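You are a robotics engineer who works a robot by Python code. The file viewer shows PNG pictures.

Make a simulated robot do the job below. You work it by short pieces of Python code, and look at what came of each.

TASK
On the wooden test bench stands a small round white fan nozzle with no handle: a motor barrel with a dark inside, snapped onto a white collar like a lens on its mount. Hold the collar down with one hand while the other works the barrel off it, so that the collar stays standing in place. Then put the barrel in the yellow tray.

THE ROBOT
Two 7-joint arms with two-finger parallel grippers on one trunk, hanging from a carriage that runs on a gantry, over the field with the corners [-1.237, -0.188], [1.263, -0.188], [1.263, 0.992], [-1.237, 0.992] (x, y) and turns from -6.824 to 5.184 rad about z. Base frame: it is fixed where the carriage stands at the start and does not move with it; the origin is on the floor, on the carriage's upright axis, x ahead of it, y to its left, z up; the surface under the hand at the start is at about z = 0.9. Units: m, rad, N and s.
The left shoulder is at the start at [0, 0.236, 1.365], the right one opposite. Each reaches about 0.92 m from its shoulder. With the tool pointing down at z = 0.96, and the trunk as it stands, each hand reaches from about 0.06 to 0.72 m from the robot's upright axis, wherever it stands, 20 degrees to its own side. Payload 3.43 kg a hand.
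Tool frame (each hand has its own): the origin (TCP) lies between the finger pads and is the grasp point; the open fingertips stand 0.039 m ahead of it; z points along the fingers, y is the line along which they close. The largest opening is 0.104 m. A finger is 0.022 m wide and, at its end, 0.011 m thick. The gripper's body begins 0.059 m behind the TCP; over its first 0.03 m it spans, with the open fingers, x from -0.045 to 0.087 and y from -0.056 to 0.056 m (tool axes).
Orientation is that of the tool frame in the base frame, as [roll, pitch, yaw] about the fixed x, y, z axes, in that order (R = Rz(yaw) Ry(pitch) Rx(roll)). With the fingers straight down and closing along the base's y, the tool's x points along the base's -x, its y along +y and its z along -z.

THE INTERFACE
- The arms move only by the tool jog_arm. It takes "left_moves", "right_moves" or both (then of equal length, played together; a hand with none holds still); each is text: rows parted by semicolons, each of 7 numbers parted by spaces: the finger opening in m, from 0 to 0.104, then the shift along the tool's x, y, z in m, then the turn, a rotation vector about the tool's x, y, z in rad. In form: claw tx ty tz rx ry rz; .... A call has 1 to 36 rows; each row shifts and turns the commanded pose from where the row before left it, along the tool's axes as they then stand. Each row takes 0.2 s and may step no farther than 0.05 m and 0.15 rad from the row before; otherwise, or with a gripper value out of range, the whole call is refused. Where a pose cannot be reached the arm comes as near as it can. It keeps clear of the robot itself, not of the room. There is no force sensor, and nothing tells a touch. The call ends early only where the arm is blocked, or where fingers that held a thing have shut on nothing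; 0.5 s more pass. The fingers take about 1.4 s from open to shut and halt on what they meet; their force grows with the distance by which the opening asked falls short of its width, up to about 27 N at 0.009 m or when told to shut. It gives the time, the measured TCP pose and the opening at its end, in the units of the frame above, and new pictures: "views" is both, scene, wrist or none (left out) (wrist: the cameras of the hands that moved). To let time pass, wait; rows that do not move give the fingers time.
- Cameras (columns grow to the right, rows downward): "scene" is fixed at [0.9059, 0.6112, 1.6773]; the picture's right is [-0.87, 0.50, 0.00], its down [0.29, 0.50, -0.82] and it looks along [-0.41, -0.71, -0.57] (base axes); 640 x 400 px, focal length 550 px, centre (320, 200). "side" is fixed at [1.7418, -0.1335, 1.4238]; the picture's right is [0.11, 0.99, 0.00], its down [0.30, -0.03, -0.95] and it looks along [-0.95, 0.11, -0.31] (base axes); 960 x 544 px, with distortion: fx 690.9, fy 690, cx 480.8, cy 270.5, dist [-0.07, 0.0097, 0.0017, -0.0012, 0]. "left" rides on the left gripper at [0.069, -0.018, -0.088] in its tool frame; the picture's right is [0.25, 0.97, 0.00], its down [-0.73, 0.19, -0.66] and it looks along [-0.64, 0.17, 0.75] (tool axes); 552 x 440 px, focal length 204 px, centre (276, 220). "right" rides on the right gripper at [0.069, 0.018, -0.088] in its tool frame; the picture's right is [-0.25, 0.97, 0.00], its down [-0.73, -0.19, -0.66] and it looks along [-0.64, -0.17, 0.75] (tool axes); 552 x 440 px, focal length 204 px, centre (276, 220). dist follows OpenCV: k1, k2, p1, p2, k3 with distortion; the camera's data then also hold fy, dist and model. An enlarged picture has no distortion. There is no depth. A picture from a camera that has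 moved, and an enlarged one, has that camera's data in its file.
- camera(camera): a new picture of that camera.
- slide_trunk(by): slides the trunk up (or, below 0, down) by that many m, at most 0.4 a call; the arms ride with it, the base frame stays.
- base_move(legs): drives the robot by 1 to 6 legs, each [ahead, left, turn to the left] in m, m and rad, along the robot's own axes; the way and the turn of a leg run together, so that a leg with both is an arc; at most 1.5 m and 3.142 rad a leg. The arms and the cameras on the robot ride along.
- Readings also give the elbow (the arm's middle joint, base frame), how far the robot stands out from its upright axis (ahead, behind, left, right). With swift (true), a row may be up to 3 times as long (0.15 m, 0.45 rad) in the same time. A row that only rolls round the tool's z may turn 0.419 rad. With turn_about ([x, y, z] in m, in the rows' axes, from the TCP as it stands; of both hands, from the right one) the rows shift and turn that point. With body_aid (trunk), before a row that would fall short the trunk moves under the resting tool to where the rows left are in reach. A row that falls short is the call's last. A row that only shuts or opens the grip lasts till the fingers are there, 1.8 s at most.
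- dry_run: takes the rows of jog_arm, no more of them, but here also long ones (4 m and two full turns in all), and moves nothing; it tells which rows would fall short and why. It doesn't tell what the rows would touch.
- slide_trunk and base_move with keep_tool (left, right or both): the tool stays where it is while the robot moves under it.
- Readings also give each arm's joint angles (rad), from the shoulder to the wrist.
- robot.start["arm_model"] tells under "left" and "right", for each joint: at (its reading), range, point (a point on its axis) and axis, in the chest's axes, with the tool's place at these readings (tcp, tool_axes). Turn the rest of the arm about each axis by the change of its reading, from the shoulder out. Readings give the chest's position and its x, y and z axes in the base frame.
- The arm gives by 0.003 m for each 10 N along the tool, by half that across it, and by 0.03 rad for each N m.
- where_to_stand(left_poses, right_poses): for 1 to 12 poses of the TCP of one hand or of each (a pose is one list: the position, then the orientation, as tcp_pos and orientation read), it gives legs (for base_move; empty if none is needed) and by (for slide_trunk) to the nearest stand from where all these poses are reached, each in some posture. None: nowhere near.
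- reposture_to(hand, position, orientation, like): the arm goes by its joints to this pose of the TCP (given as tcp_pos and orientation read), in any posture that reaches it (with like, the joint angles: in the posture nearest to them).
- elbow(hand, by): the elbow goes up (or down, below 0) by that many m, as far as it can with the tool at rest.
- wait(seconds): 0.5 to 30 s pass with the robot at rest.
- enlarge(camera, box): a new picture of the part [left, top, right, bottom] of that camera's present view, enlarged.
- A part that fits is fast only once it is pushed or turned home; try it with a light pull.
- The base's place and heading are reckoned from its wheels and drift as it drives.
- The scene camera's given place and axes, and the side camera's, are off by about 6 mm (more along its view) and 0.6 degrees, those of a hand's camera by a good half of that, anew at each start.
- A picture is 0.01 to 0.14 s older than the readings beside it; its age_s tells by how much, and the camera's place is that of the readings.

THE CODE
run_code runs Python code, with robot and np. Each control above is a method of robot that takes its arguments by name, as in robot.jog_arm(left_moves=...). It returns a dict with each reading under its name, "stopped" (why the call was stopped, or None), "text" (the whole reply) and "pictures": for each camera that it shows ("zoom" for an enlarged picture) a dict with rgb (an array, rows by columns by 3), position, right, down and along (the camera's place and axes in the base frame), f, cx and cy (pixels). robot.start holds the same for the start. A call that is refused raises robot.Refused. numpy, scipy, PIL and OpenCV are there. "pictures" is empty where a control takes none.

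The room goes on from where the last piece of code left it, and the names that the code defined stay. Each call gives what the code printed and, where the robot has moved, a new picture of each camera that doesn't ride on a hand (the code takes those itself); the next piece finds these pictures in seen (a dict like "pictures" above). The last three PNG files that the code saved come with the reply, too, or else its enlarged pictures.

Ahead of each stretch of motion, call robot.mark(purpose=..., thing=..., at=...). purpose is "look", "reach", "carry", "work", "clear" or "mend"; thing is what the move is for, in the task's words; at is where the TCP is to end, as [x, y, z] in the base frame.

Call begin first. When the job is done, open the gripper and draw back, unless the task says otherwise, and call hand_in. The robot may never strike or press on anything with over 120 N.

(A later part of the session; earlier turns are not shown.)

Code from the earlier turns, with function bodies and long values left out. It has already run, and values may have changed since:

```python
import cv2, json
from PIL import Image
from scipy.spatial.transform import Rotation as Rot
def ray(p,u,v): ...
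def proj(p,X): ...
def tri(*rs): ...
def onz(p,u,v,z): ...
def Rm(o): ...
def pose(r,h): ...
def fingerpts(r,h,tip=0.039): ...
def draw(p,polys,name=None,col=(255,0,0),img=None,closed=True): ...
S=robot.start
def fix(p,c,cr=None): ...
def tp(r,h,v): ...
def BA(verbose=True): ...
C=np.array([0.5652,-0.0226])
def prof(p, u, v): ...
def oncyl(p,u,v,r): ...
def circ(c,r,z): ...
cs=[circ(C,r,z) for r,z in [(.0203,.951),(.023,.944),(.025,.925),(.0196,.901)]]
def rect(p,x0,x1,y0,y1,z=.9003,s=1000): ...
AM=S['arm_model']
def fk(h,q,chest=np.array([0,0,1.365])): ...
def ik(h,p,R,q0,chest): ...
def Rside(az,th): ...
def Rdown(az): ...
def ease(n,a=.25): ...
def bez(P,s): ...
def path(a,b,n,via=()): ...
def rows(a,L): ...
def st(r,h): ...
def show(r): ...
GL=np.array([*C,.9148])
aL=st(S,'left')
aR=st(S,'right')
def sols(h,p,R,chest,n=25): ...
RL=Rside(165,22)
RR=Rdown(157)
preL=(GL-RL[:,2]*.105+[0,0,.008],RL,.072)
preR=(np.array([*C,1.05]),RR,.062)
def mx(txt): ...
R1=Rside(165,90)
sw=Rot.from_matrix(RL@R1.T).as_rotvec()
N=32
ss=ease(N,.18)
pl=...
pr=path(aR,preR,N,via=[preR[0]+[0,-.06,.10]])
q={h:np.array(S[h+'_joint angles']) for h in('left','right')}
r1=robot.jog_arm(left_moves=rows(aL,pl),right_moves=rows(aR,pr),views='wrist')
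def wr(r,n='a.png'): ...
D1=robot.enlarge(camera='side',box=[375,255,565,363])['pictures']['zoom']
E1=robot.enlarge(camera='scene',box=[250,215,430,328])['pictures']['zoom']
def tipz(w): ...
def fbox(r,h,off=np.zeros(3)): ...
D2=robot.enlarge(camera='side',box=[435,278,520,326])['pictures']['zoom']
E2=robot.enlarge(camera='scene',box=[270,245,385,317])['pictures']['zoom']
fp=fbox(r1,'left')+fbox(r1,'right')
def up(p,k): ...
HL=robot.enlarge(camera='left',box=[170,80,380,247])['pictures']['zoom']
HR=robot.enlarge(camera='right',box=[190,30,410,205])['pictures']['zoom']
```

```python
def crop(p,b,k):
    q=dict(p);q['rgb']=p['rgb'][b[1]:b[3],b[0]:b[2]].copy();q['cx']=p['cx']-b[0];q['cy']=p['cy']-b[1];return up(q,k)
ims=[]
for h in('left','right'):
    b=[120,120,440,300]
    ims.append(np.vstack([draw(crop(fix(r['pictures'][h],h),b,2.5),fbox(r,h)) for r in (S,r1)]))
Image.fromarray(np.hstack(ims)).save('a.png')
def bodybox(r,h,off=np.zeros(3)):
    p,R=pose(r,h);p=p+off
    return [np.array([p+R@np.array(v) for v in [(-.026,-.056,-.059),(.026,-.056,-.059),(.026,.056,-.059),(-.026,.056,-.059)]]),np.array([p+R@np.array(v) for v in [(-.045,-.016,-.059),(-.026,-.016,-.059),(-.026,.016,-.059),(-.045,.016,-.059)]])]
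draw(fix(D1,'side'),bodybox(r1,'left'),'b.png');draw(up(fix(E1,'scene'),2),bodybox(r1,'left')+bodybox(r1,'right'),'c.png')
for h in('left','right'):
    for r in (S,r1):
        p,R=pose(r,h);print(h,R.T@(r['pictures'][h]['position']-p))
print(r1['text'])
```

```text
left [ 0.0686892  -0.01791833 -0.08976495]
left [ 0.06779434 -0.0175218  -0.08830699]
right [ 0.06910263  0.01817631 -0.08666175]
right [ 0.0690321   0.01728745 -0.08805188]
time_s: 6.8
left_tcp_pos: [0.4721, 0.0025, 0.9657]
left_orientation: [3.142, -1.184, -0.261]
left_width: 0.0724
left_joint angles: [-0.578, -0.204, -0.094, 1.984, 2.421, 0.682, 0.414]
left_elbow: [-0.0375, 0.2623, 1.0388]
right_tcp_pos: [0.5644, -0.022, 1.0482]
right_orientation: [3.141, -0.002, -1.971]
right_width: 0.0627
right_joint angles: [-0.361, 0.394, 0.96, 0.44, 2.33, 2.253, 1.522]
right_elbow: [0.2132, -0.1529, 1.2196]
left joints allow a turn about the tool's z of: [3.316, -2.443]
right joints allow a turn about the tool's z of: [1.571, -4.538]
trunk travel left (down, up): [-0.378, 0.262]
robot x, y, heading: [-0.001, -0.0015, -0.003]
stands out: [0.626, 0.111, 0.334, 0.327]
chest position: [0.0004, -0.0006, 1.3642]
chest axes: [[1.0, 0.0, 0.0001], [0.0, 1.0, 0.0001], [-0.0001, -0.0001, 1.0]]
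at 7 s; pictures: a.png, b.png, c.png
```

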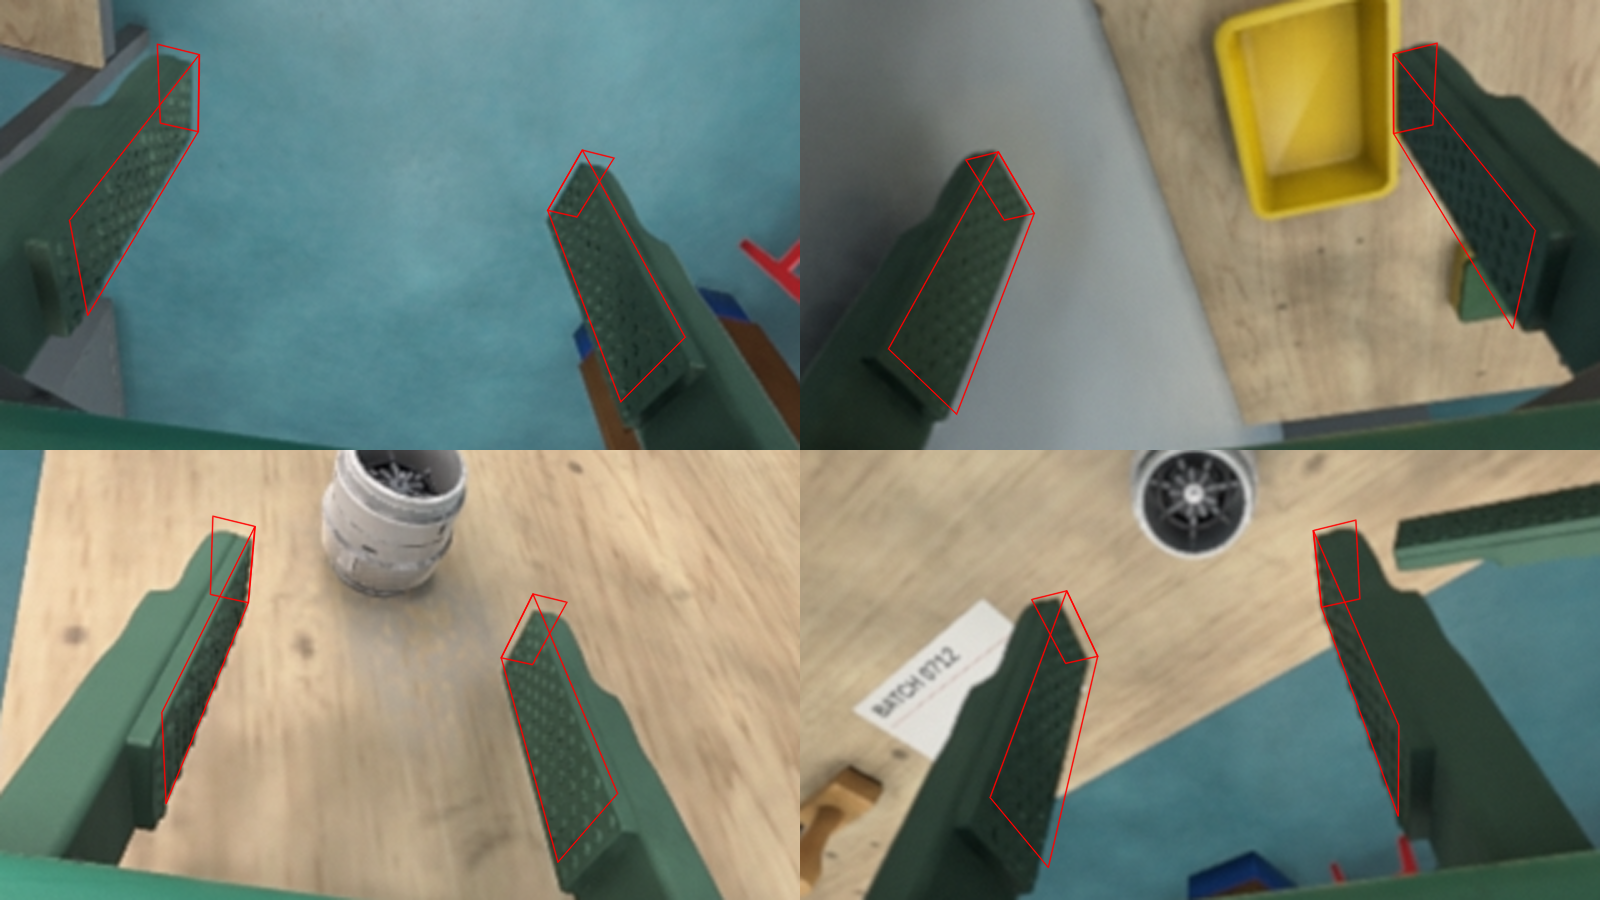

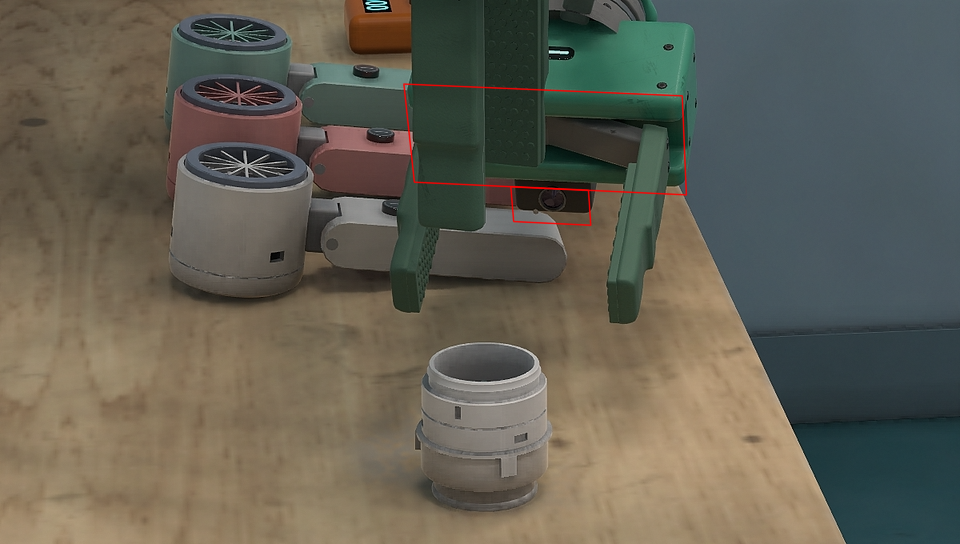

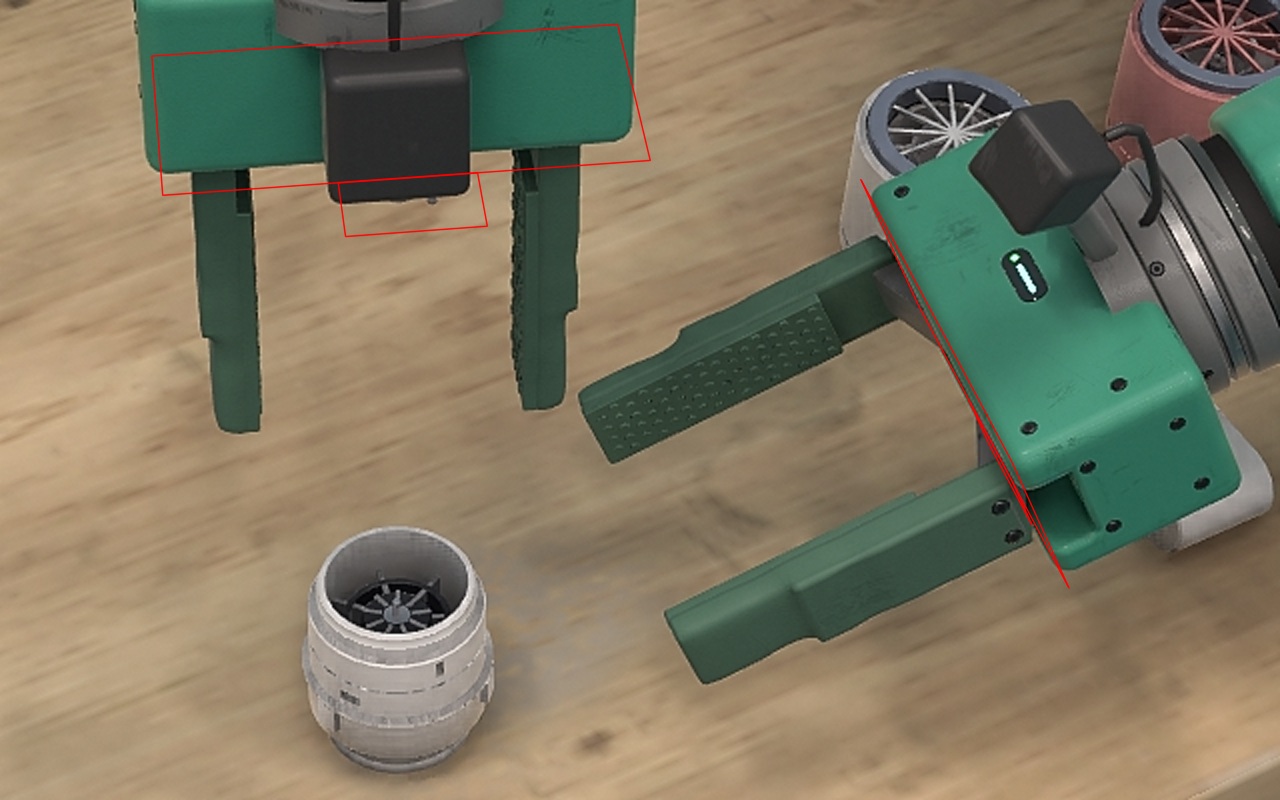

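```python
import itertools
def tipz(w): return .039-(.104-w)/2*.275
cr_=np.array([.253,.9675,0]);cd_=np.array([-.729,.1906,-.657]);ca_=np.array([-.636,.166,.7536])
def camcube(a=.0115,f=0.0,b=-.024): return np.array([np.array([.069,-.018,-.088])+i*a*cr_+j*a*cd_+k*ca_ for k in(f,b) for i,j in[(-1,-1),(1,-1),(1,1),(-1,1)]])
p,R=pose(r1,'left');cc=p+camcube()@R.T
E3=robot.enlarge(camera='scene',box=[360,215,440,265])['pictures']['zoom']
draw(up(fix(E3,'scene'),1.5),[cc[:4],cc[4:]],'a.png')
GL=np.array([*C,.9148])
gL=(GL-RL[:,2]*(tipz(.049)-.0065),RL,.061)
gR=(np.array([*C,.930+tipz(.045)]),RR,.059)
cc=gL[0]+camcube()@RL.T
print('cam corners in right tool frame',((cc-gR[0])@RR).round(4))
vL=(np.array(r1['left_tcp_pos']),RL,.072);vR=(np.array(r1['right_tcp_pos'])+[.003,-.0008,.0033],RR,.062)
pl=path(vL,gL,10,via=[gL[0]+[-.03,.008,.012]]);pr=path(vR,gR,10,via=[gR[0]+[0,0,.05]])
print(gL[0],gR[0]);print(robot.dry_run(left_moves=rows(vL,pl),right_moves=rows(vR,pr))['text'])
```

```text
cam corners in right tool frame [[-0.0213  0.0735 -0.0624]
 [ 0.0004  0.0682 -0.0678]
 [ 0.0076  0.0877 -0.058 ]
 [-0.0141  0.093  -0.0526]
 [-0.0237  0.085  -0.0834]
 [-0.002   0.0797 -0.0888]
 [ 0.0052  0.0992 -0.0789]
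 [-0.0165  0.1045 -0.0735]]
[ 0.5428662  -0.01661568  0.92414175] [ 0.5652    -0.0226     0.9608875]
every row is in reach
at 7 s; pictures: scene, side, a.png
```

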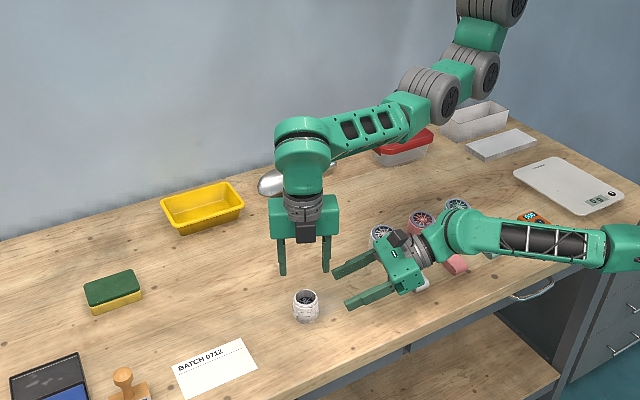

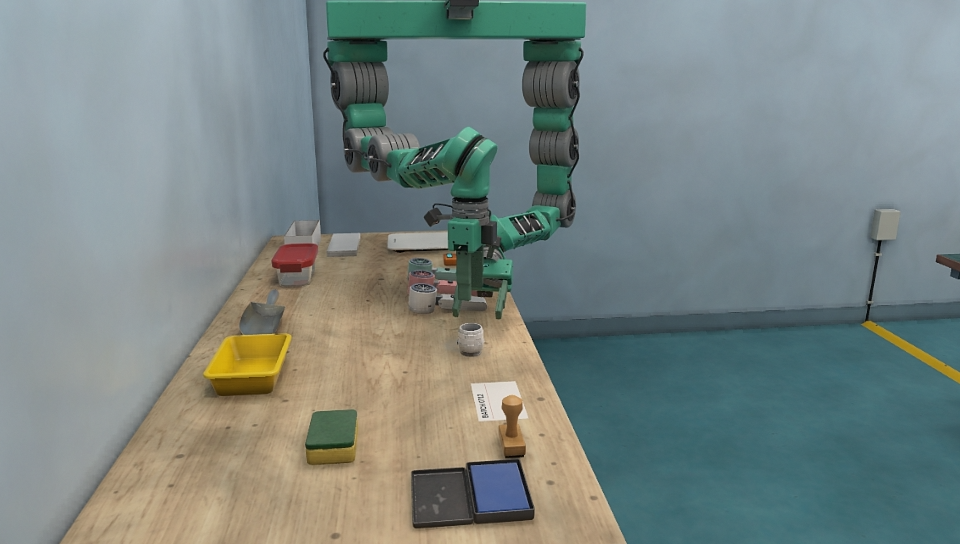

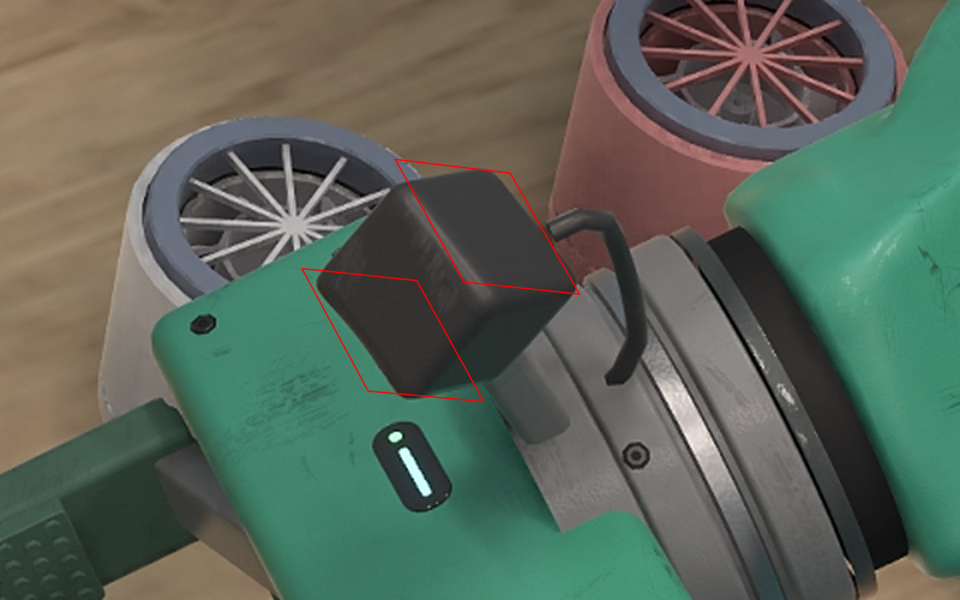

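```python
gL1=(gL[0]+[0,0,.001],RL,.061)
pl=path(vL,gL1,10,via=[gL1[0]+[-.03,.008,.012]])
robot.mark(purpose='reach',thing='white collar (left hand) and motor barrel (right hand)',at=[float(v) for v in gL[0]])
r2=robot.jog_arm(left_moves=rows(vL,pl),right_moves=rows(vR,pr),views='wrist');show(r2)
def tcpc(r,h):
    p=r['pictures'][h];s=-1 if h=='left' else 1
    A=np.stack([p['right'],p['down'],p['along']],1);p0=S['pictures'][h];A0=np.stack([p0['right'],p0['down'],p0['along']],1)
    R=A@A0.T@np.array(AM[h]['tool_axes']).T
    return p['position']-R@np.array([.069,s*.018,-.088]),R
for r in(r1,r2): print([tcpc(r,h)[0].round(4) for h in('left','right')])
def look(fp=()):
    D=robot.enlarge(camera='side',box=[426,312,516,363])['pictures']['zoom']
    E=robot.enlarge(camera='scene',box=[266,280,354,335])['pictures']['zoom']
    draw(fix(D,'side'),fp,'b.png');draw(up(fix(E,'scene'),1.5),fp,'c.png');return D,E
def fake(h,g,w): return {h+'_tcp_pos':g[0],h+'_orientation':Rot.from_matrix(g[1]).as_euler('xyz'),h+'_width':w}
wr(r2);D3,E3=look(fbox(fake('left',gL,r2['left_width']),'left')+fbox(fake('right',gR,r2['right_width']),'right'))
```

```text
stopped None t 9.2 chest [0.0005, 0.0001, 1.367]
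left [0.542, -0.0173, 0.9234] [3.136, -1.188, -0.257] 0.0625 [-0.522, 0.033, -0.126, 1.67, 2.445, 0.539, 0.475] [0.025, 0.2228, 1.0388]
right [0.5641, -0.0235, 0.9588] [3.141, -0.002, -1.973] 0.0601 [-0.363, 0.389, 0.777, 0.471, 2.475, 2.007, 1.669] [0.2106, -0.1565, 1.1885]
[array([0.4714, 0.0021, 0.9648]), array([ 0.565 , -0.0222,  1.0483])]
[array([ 0.5422, -0.0172,  0.9228]), array([ 0.5642, -0.0233,  0.959 ])]
at 9 s; pictures: scene, side, a.png, b.png, c.png
```

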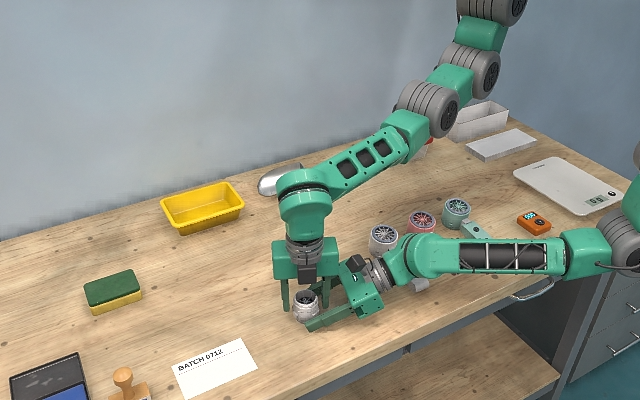

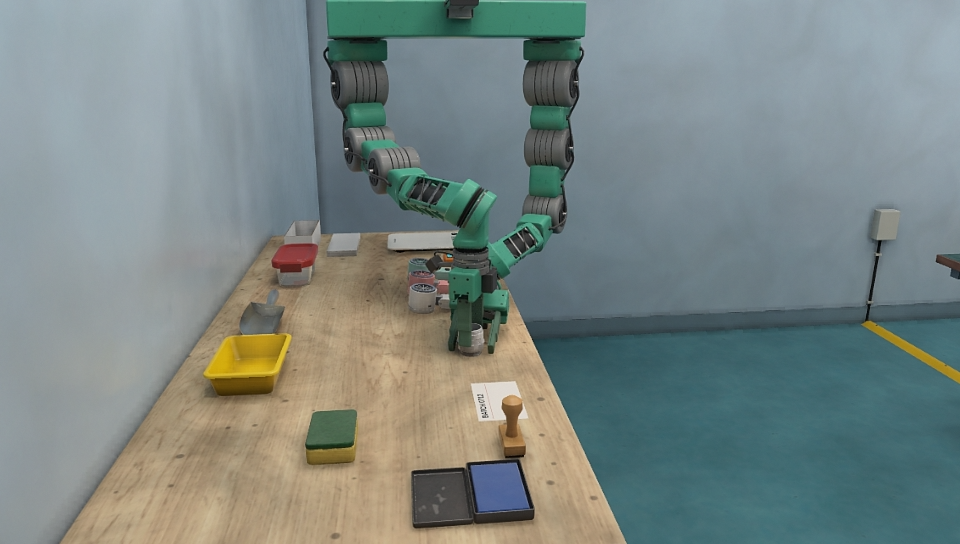

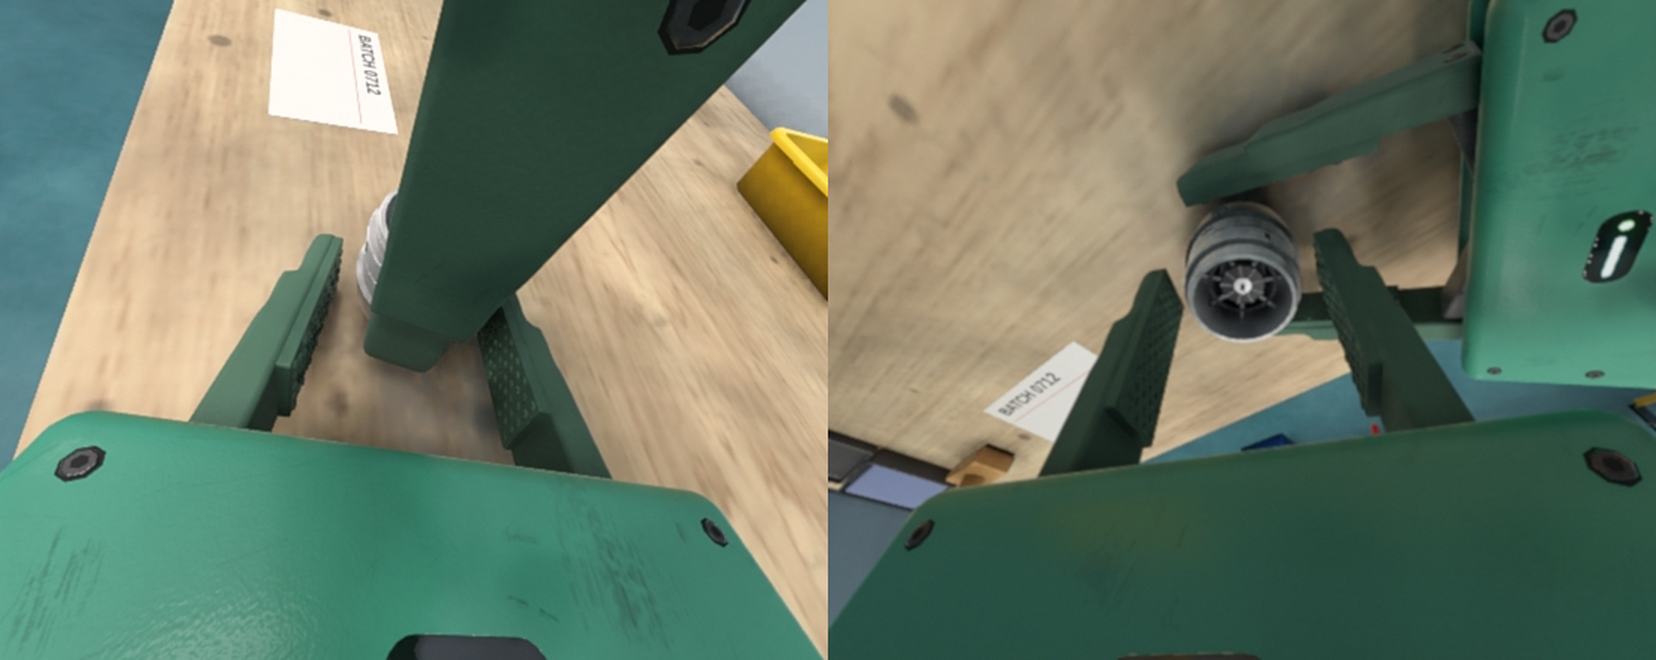

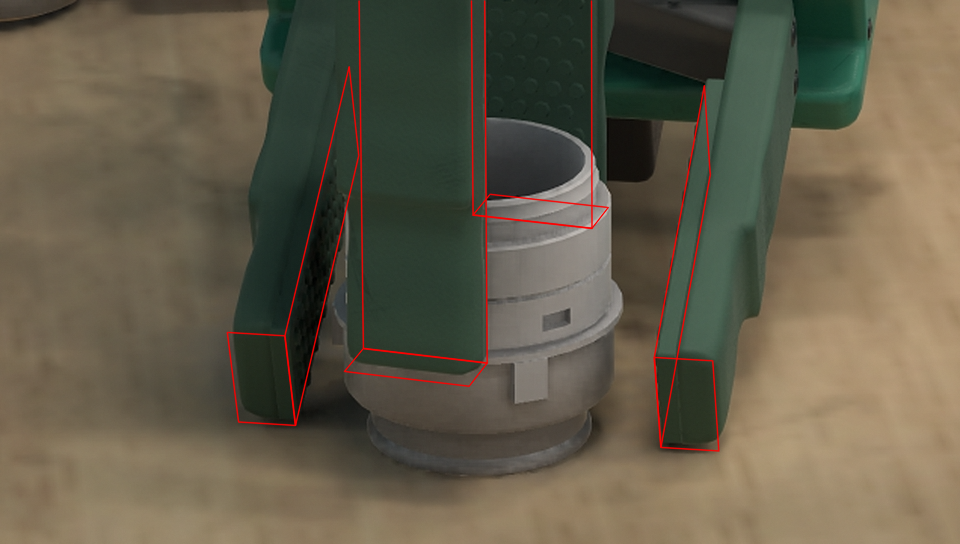

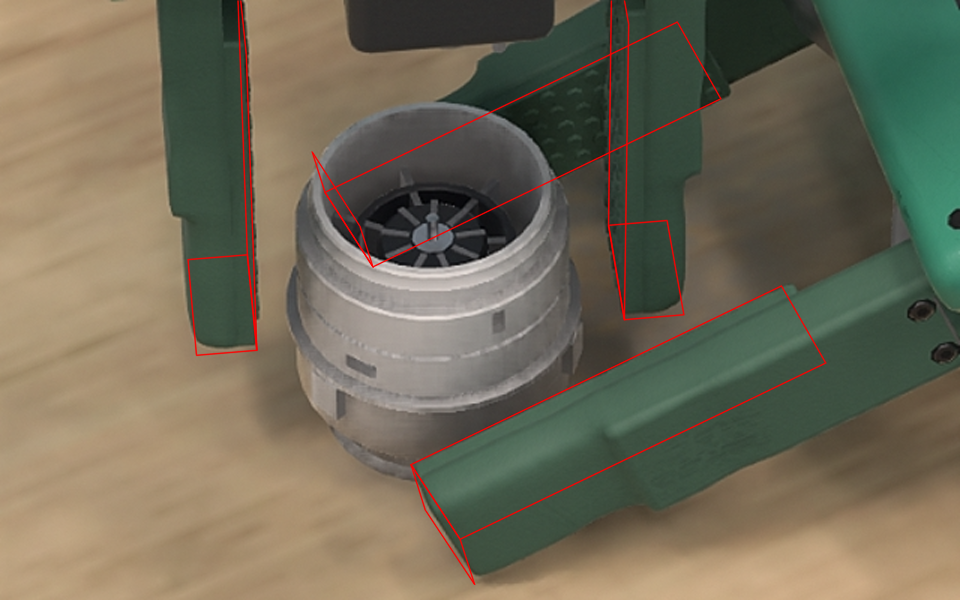

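```python
def mv(R,w,d=(0,0,0),rv=(0,0,0)): return ' '.join('%.5f'%v for v in [w,*(R.T@np.array(d,float)),*(R.T@np.array(rv,float))])
robot.mark(purpose='work',thing='hold the white collar down',at=[float(v) for v in gL[0]])
r3=robot.jog_arm(left_moves=mv(RL,0,(.0003,0,-.0006))+'; '+mv(RL,0),views='wrist');show(r3)
if .043<r3['left_width']<.054:
    robot.mark(purpose='reach',thing='motor barrel',at=[float(v) for v in gR[0]])
    r4=robot.jog_arm(right_moves=mv(RR,0,(0,0,-.001))+'; '+mv(RR,0),views='wrist');show(r4)
def both(r):
    for h in('left','right'): r['pictures'][h]=robot.camera(camera=h)['pictures'][h]
    print([(tcpc(r,h)[0].round(4),Rot.from_matrix(tcpc(r,h)[1]@R.T).as_rotvec().round(3)) for h,R in(('left',RL),('right',RR))])
both(r4);wr(r4);D4,E4=look()
```

```text
stopped None t 10.5 chest [0.0005, 0.0001, 1.3671]
left [0.5425, -0.0169, 0.9232] [3.138, -1.189, -0.258] 0.0497 [-0.52, 0.033, -0.126, 1.669, 2.443, 0.534, 0.476] [0.025, 0.2228, 1.0388]
right [0.5641, -0.0234, 0.959] [3.141, -0.002, -1.973] 0.0601 [-0.363, 0.387, 0.777, 0.471, 2.475, 2.009, 1.669] [0.2106, -0.1565, 1.1885]
stopped None t 11.8 chest [0.0006, 0.0001, 1.367]
left [0.5424, -0.0169, 0.9232] [3.138, -1.19, -0.258] 0.0492 [-0.52, 0.031, -0.126, 1.669, 2.443, 0.532, 0.48] [0.025, 0.2228, 1.0388]
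right [0.5637, -0.0219, 0.9581] [-3.141, -0.002, -1.971] 0.0453 [-0.363, 0.387, 0.773, 0.473, 2.475, 2.004, 1.67] [0.2092, -0.1557, 1.1855]
[(array([ 0.5421, -0.0171,  0.9238]), array([-0.002, -0.003,  0.001])), (array([ 0.5637, -0.0225,  0.9572]), array([-0.003,  0.002,  0.002]))]
at 12 s; pictures: scene, side, a.png, b.png, c.png
```

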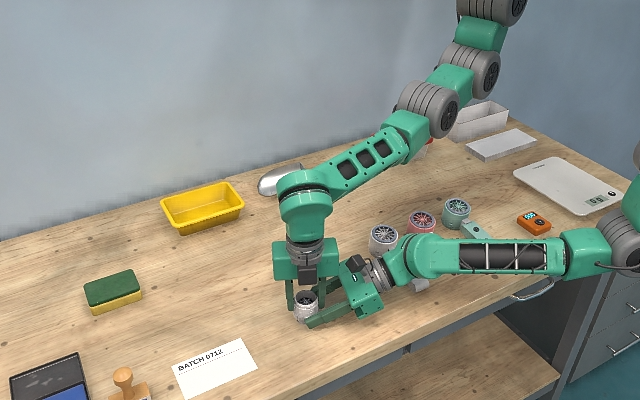

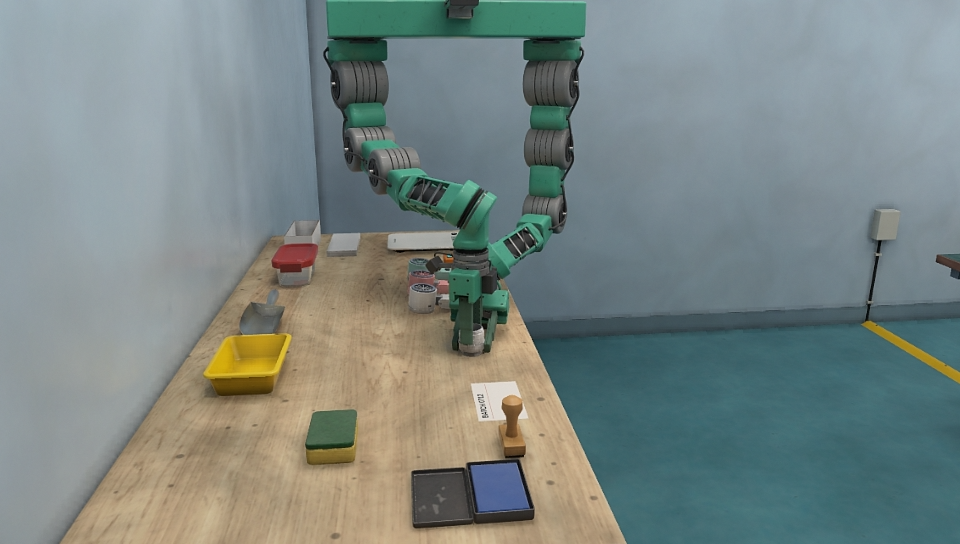

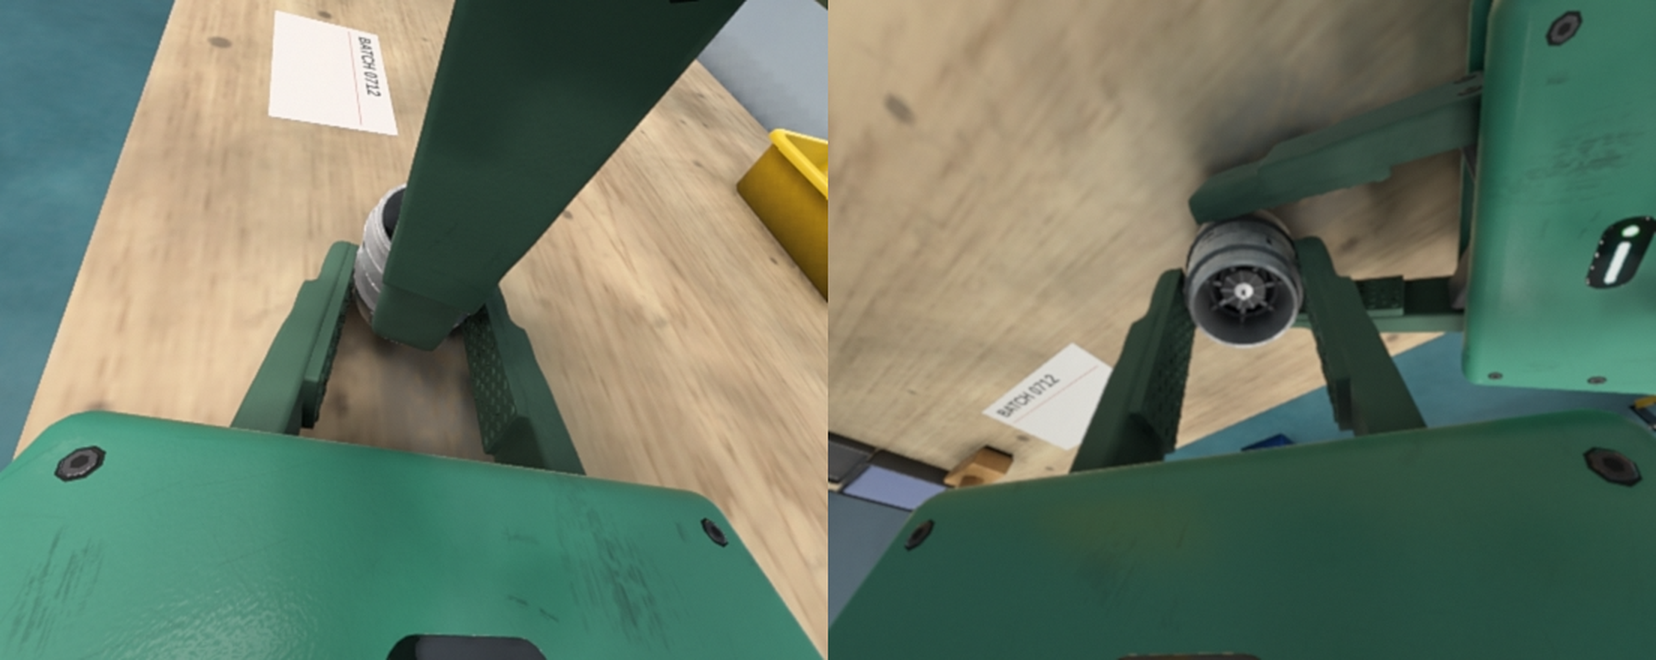

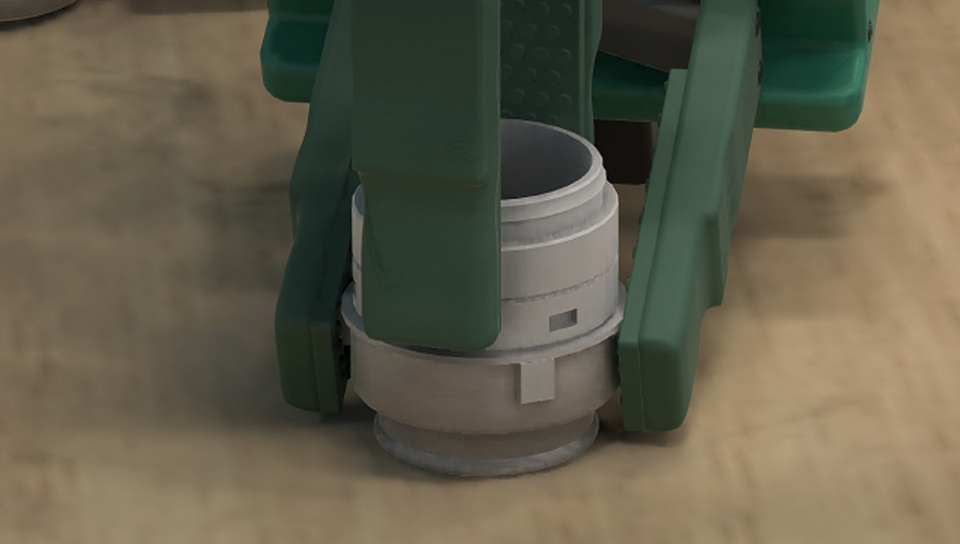

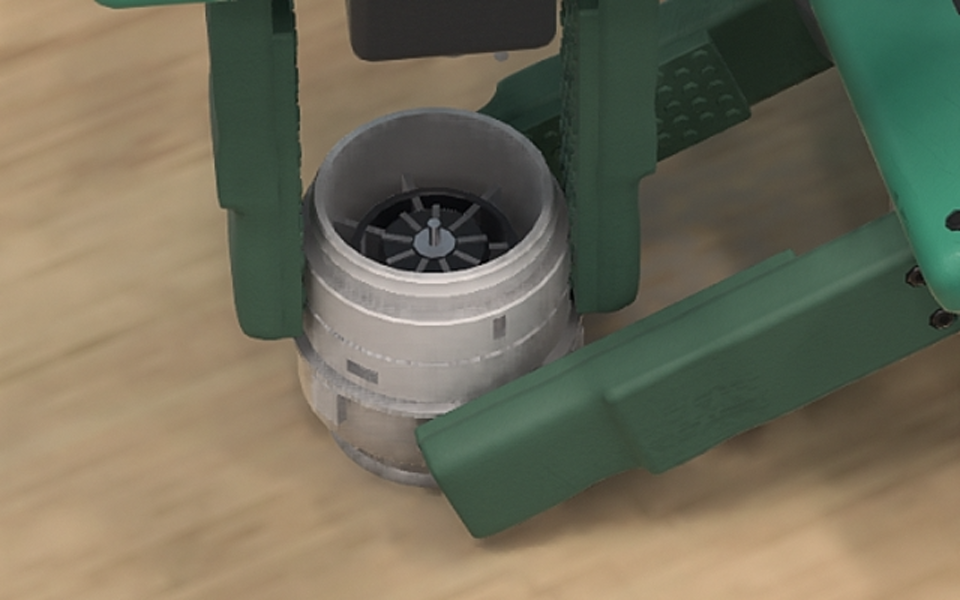

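```python
robot.mark(purpose='work',thing='work the motor barrel off the collar',at=[.5637,-.0222,.965])
r5=robot.jog_arm(left_moves='; '.join([mv(RL,0,(0,0,-.0005))]*4),right_moves='; '.join([mv(RR,0,(0,0,.0015))]*4));show(r5)
both(r5);D5,E5=look()
```

```text
stopped None t 12.8 chest [0.0004, 0.0001, 1.367]
left [0.5422, -0.0165, 0.9249] [3.134, -1.197, -0.257] 0.0492 [-0.522, 0.03, -0.126, 1.672, 2.436, 0.529, 0.487] [0.0222, 0.2255, 1.0414]
right [0.5629, -0.0226, 0.9599] [-3.135, -0.004, -1.973] 0.0453 [-0.365, 0.377, 0.784, 0.48, 2.47, 2.009, 1.669] [0.2086, -0.1567, 1.1849]
[(array([ 0.5418, -0.0174,  0.9256]), array([-0.004, -0.009, -0.001])), (array([ 0.5635, -0.0229,  0.9601]), array([-0.005, -0.005,  0.003]))]
at 13 s; pictures: scene, side, b.png, c.png
```

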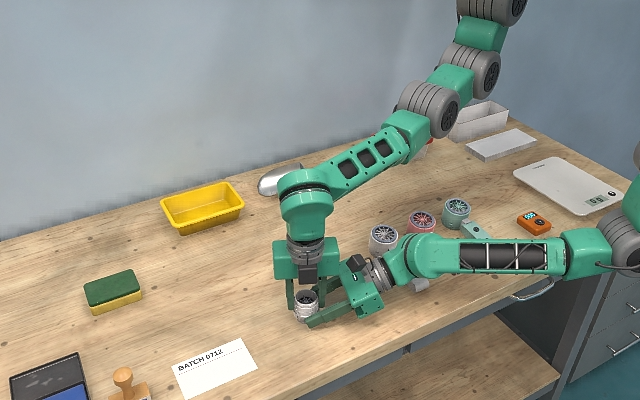

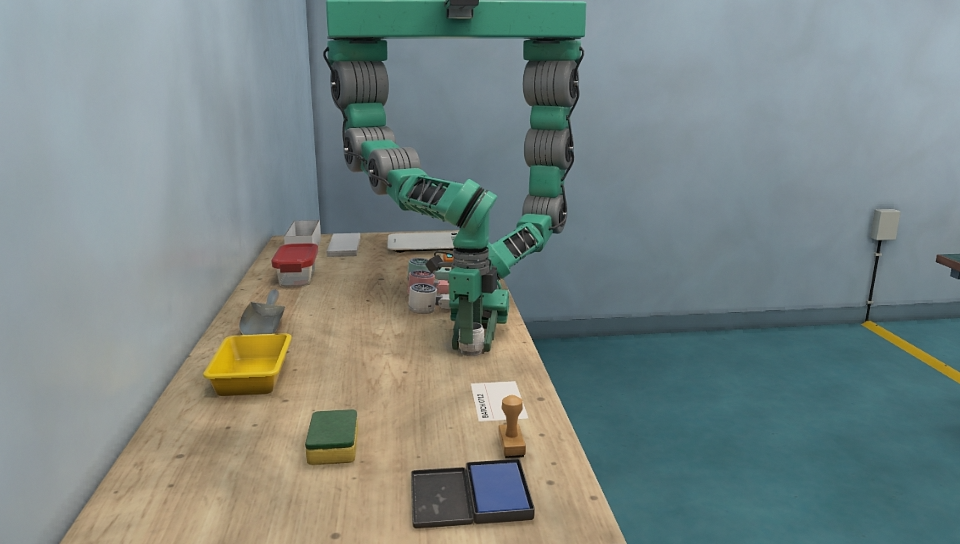

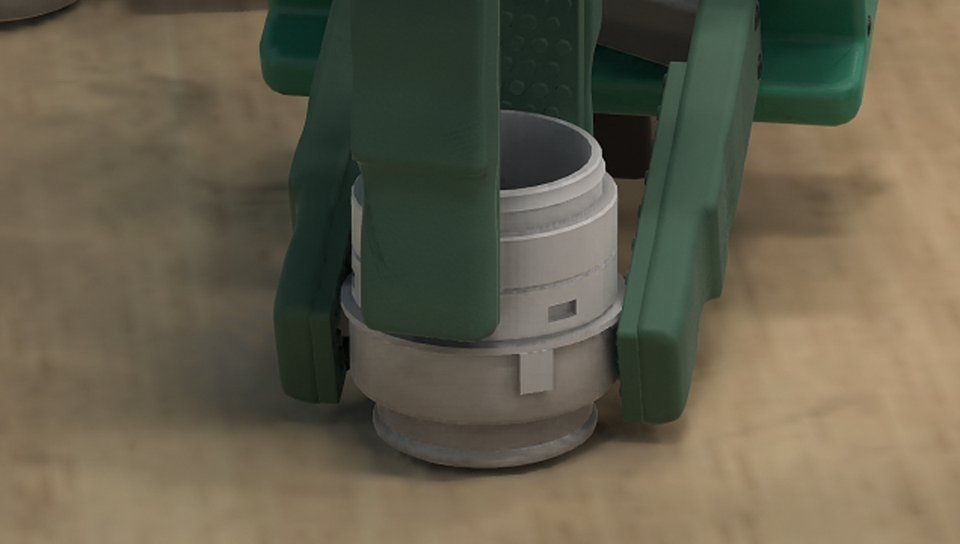

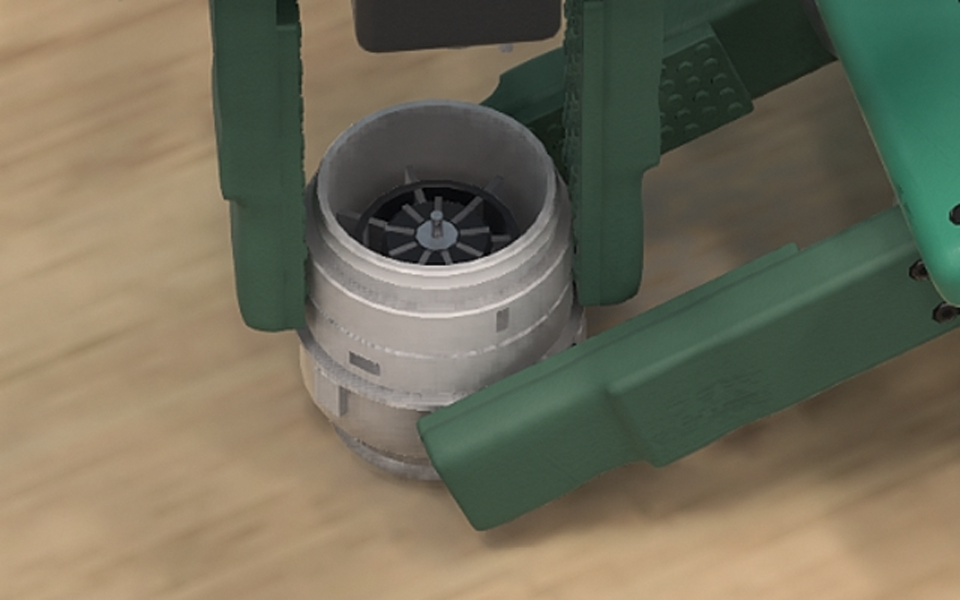

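```python
robot.mark(purpose='work',thing='work the motor barrel off the collar',at=[.5637,-.0222,.958])
r6=robot.jog_arm(left_moves='; '.join([mv(RL,0,(0,0,-.0002))]*3),right_moves='; '.join([mv(RR,0,(0,0,-.001),(0,0,.03))]*3));show(r6)
both(r6);D6,E6=look()
```

```text
stopped None t 13.7 chest [0.0005, 0.0001, 1.367]
left [0.5427, -0.0168, 0.9248] [3.138, -1.195, -0.254] 0.0492 [-0.524, 0.031, -0.127, 1.667, 2.417, 0.531, 0.506] [0.0212, 0.2235, 1.0392]
right [0.5628, -0.0233, 0.9589] [-3.138, -0.006, -1.89] 0.0453 [-0.365, 0.384, 0.782, 0.468, 2.471, 2.004, 1.588] [0.2091, -0.1576, 1.1876]
[(array([ 0.5426, -0.0171,  0.9232]), array([-0.004, -0.008,  0.007])), (array([ 0.5636, -0.0228,  0.9587]), array([-0.005,  0.001,  0.084]))]
at 14 s; pictures: scene, side, b.png, c.png
```

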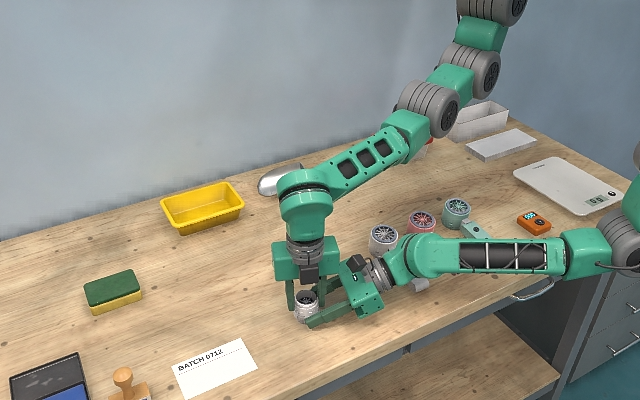

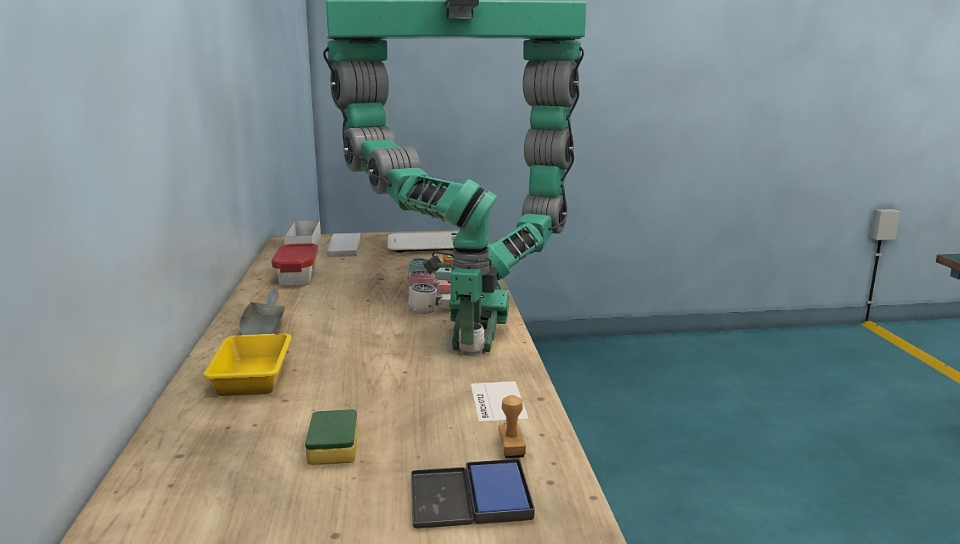

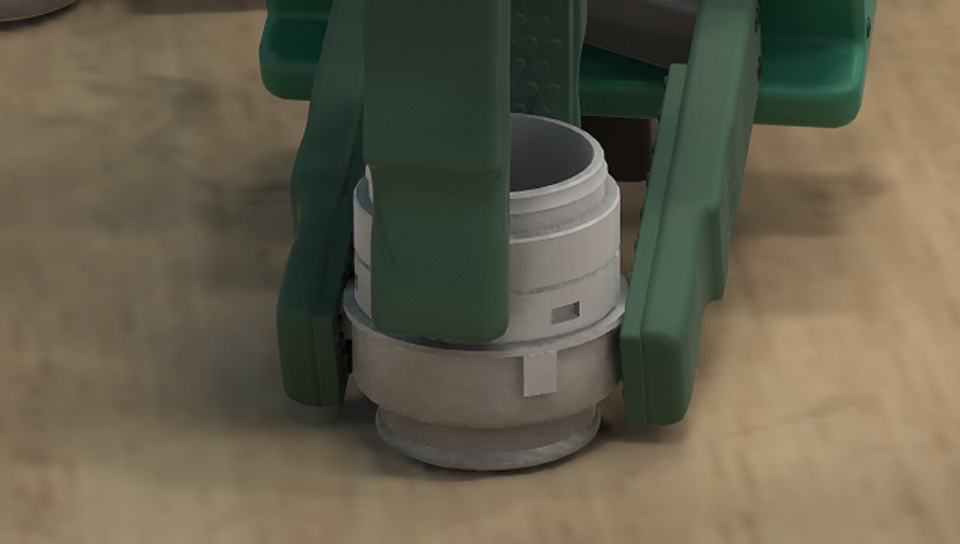

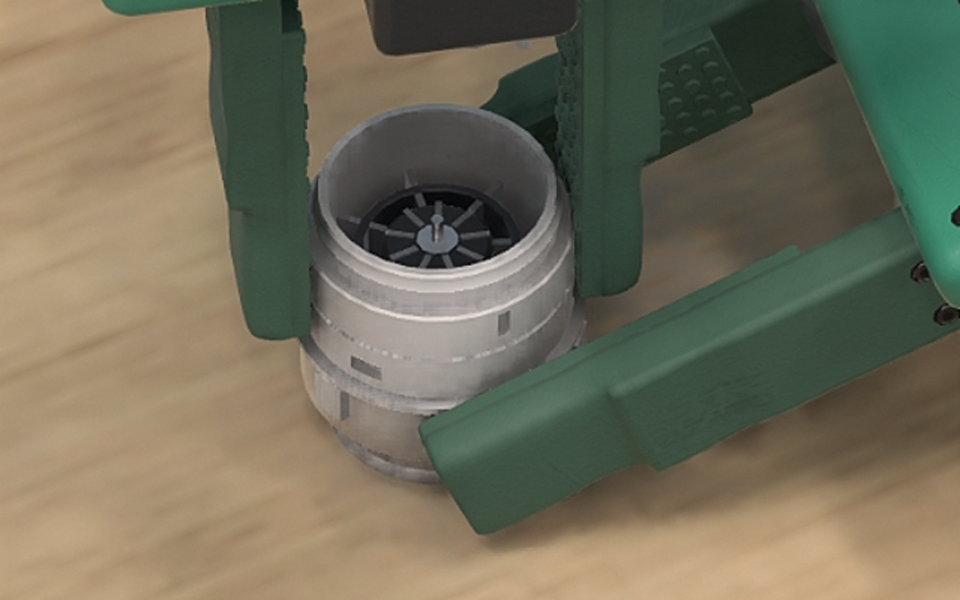

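```python
def track(A,B,box,m=25):
    a=cv2.cvtColor(A['rgb'],cv2.COLOR_RGB2GRAY).astype(np.float32);b=cv2.cvtColor(B['rgb'],cv2.COLOR_RGB2GRAY).astype(np.float32)
    x0,y0,x1,y1=box;t=a[y0:y1,x0:x1];X0=max(x0-m,0);Y0=max(y0-m,0);s=b[Y0:y1+m,X0:x1+m]
    c=cv2.matchTemplate(s,t,cv2.TM_CCOEFF_NORMED);_,v,_,(x,y)=cv2.minMaxLoc(c)
    def sp(l,c0,r): return .5*(l-r)/(l-2*c0+r)
    dx=sp(*c[y,x-1:x+2]) if 0<x<c.shape[1]-1 else 0;dy=sp(*c[y-1:y+2,x]) if 0<y<c.shape[0]-1 else 0
    return round(float(x+dx+X0-x0),1),round(float(y+dy+Y0-y0),1),round(v,2)
FB={'window':(540,302,586,338),'lug':(512,366,562,410),'foot':(400,440,600,485),'Lfinger':(615,380,705,440),'Rfinger':(460,160,506,200),'Lbody':(820,80,885,140)}
for D in(D5,D6): print({k:track(D4,D,b) for k,b in FB.items()})
Image.fromarray(np.hstack([crop(r['pictures']['right'],[210,120,340,250],4)['rgb'] for r in(r4,r5,r6)])).save('a.png')
print(r5['text']);print(r6['text'])
H=robot.enlarge(camera='right',box=[215,130,340,240])['pictures']['zoom'];Image.fromarray(up(H,2)['rgb']).save('b.png')
```

```text
{'window': (-0.9, -9.1, 0.98), 'lug': (-0.8, -9.2, 0.97), 'foot': (0.5, -4.8, 0.78), 'Lfinger': (-1.3, -8.5, 0.99), 'Rfinger': (-0.6, -10.0, 0.95), 'Lbody': (-0.7, -5.8, 1.0)}
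{'window': (2.3, -7.1, 0.97), 'lug': (2.8, -7.2, 0.98), 'foot': (1.6, -3.3, 0.84), 'Lfinger': (1.9, -6.6, 0.99), 'Rfinger': (9.5, -8.2, 0.91), 'Lbody': (-1.0, -4.0, 1.0)}
time_s: 12.8
left_tcp_pos: [0.5422, -0.0165, 0.9249]
left_orientation: [3.134, -1.197, -0.257]
left_width: 0.0492
left_joint angles: [-0.522, 0.03, -0.126, 1.672, 2.436, 0.529, 0.487]
left_elbow: [0.0222, 0.2255, 1.0414]
right_tcp_pos: [0.5629, -0.0226, 0.9599]
right_orientation: [-3.135, -0.004, -1.973]
right_width: 0.0453
right_joint angles: [-0.365, 0.377, 0.784, 0.48, 2.47, 2.009, 1.669]
right_elbow: [0.2086, -0.1567, 1.1849]
left joints allow a turn about the tool's z of: [3.491, -2.443]
right joints allow a turn about the tool's z of: [1.396, -4.712]
trunk travel left (down, up): [-0.378, 0.262]
robot x, y, heading: [-0.001, -0.0015, -0.003]
stands out: [0.623, 0.097, 0.333, 0.327]
chest position: [0.0004, 0.0001, 1.367]
chest axes: [[1.0, 0.0, -0.0001], [0.0, 1.0, 0.0], [0.0001, 0.0, 1.0]]
time_s: 13.7
left_tcp_pos: [0.5427, -0.0168, 0.9248]
left_orientation: [3.138, -1.195, -0.254]
left_width: 0.0492
left_joint angles: [-0.524, 0.031, -0.127, 1.667, 2.417, 0.531, 0.506]
left_elbow: [0.0212, 0.2235, 1.0392]
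right_tcp_pos: [0.5628, -0.0233, 0.9589]
right_orientation: [-3.138, -0.006, -1.89]
right_width: 0.0453
right_joint angles: [-0.365, 0.384, 0.782, 0.468, 2.471, 2.004, 1.588]
right_elbow: [0.2091, -0.1576, 1.1876]
left joints allow a turn about the tool's z of: [3.491, -2.443]
right joints allow a turn about the tool's z of: [1.396, -4.538]
trunk travel left (down, up): [-0.378, 0.262]
robot x, y, heading: [-0.001, -0.0015, -0.003]
stands out: [0.624, 0.097, 0.333, 0.327]
chest position: [0.0005, 0.0001, 1.367]
chest axes: [[1.0, 0.0, 0.0], [0.0, 1.0, 0.0], [0.0, 0.0, 1.0]]
at 14 s; pictures: a.png, b.png
```

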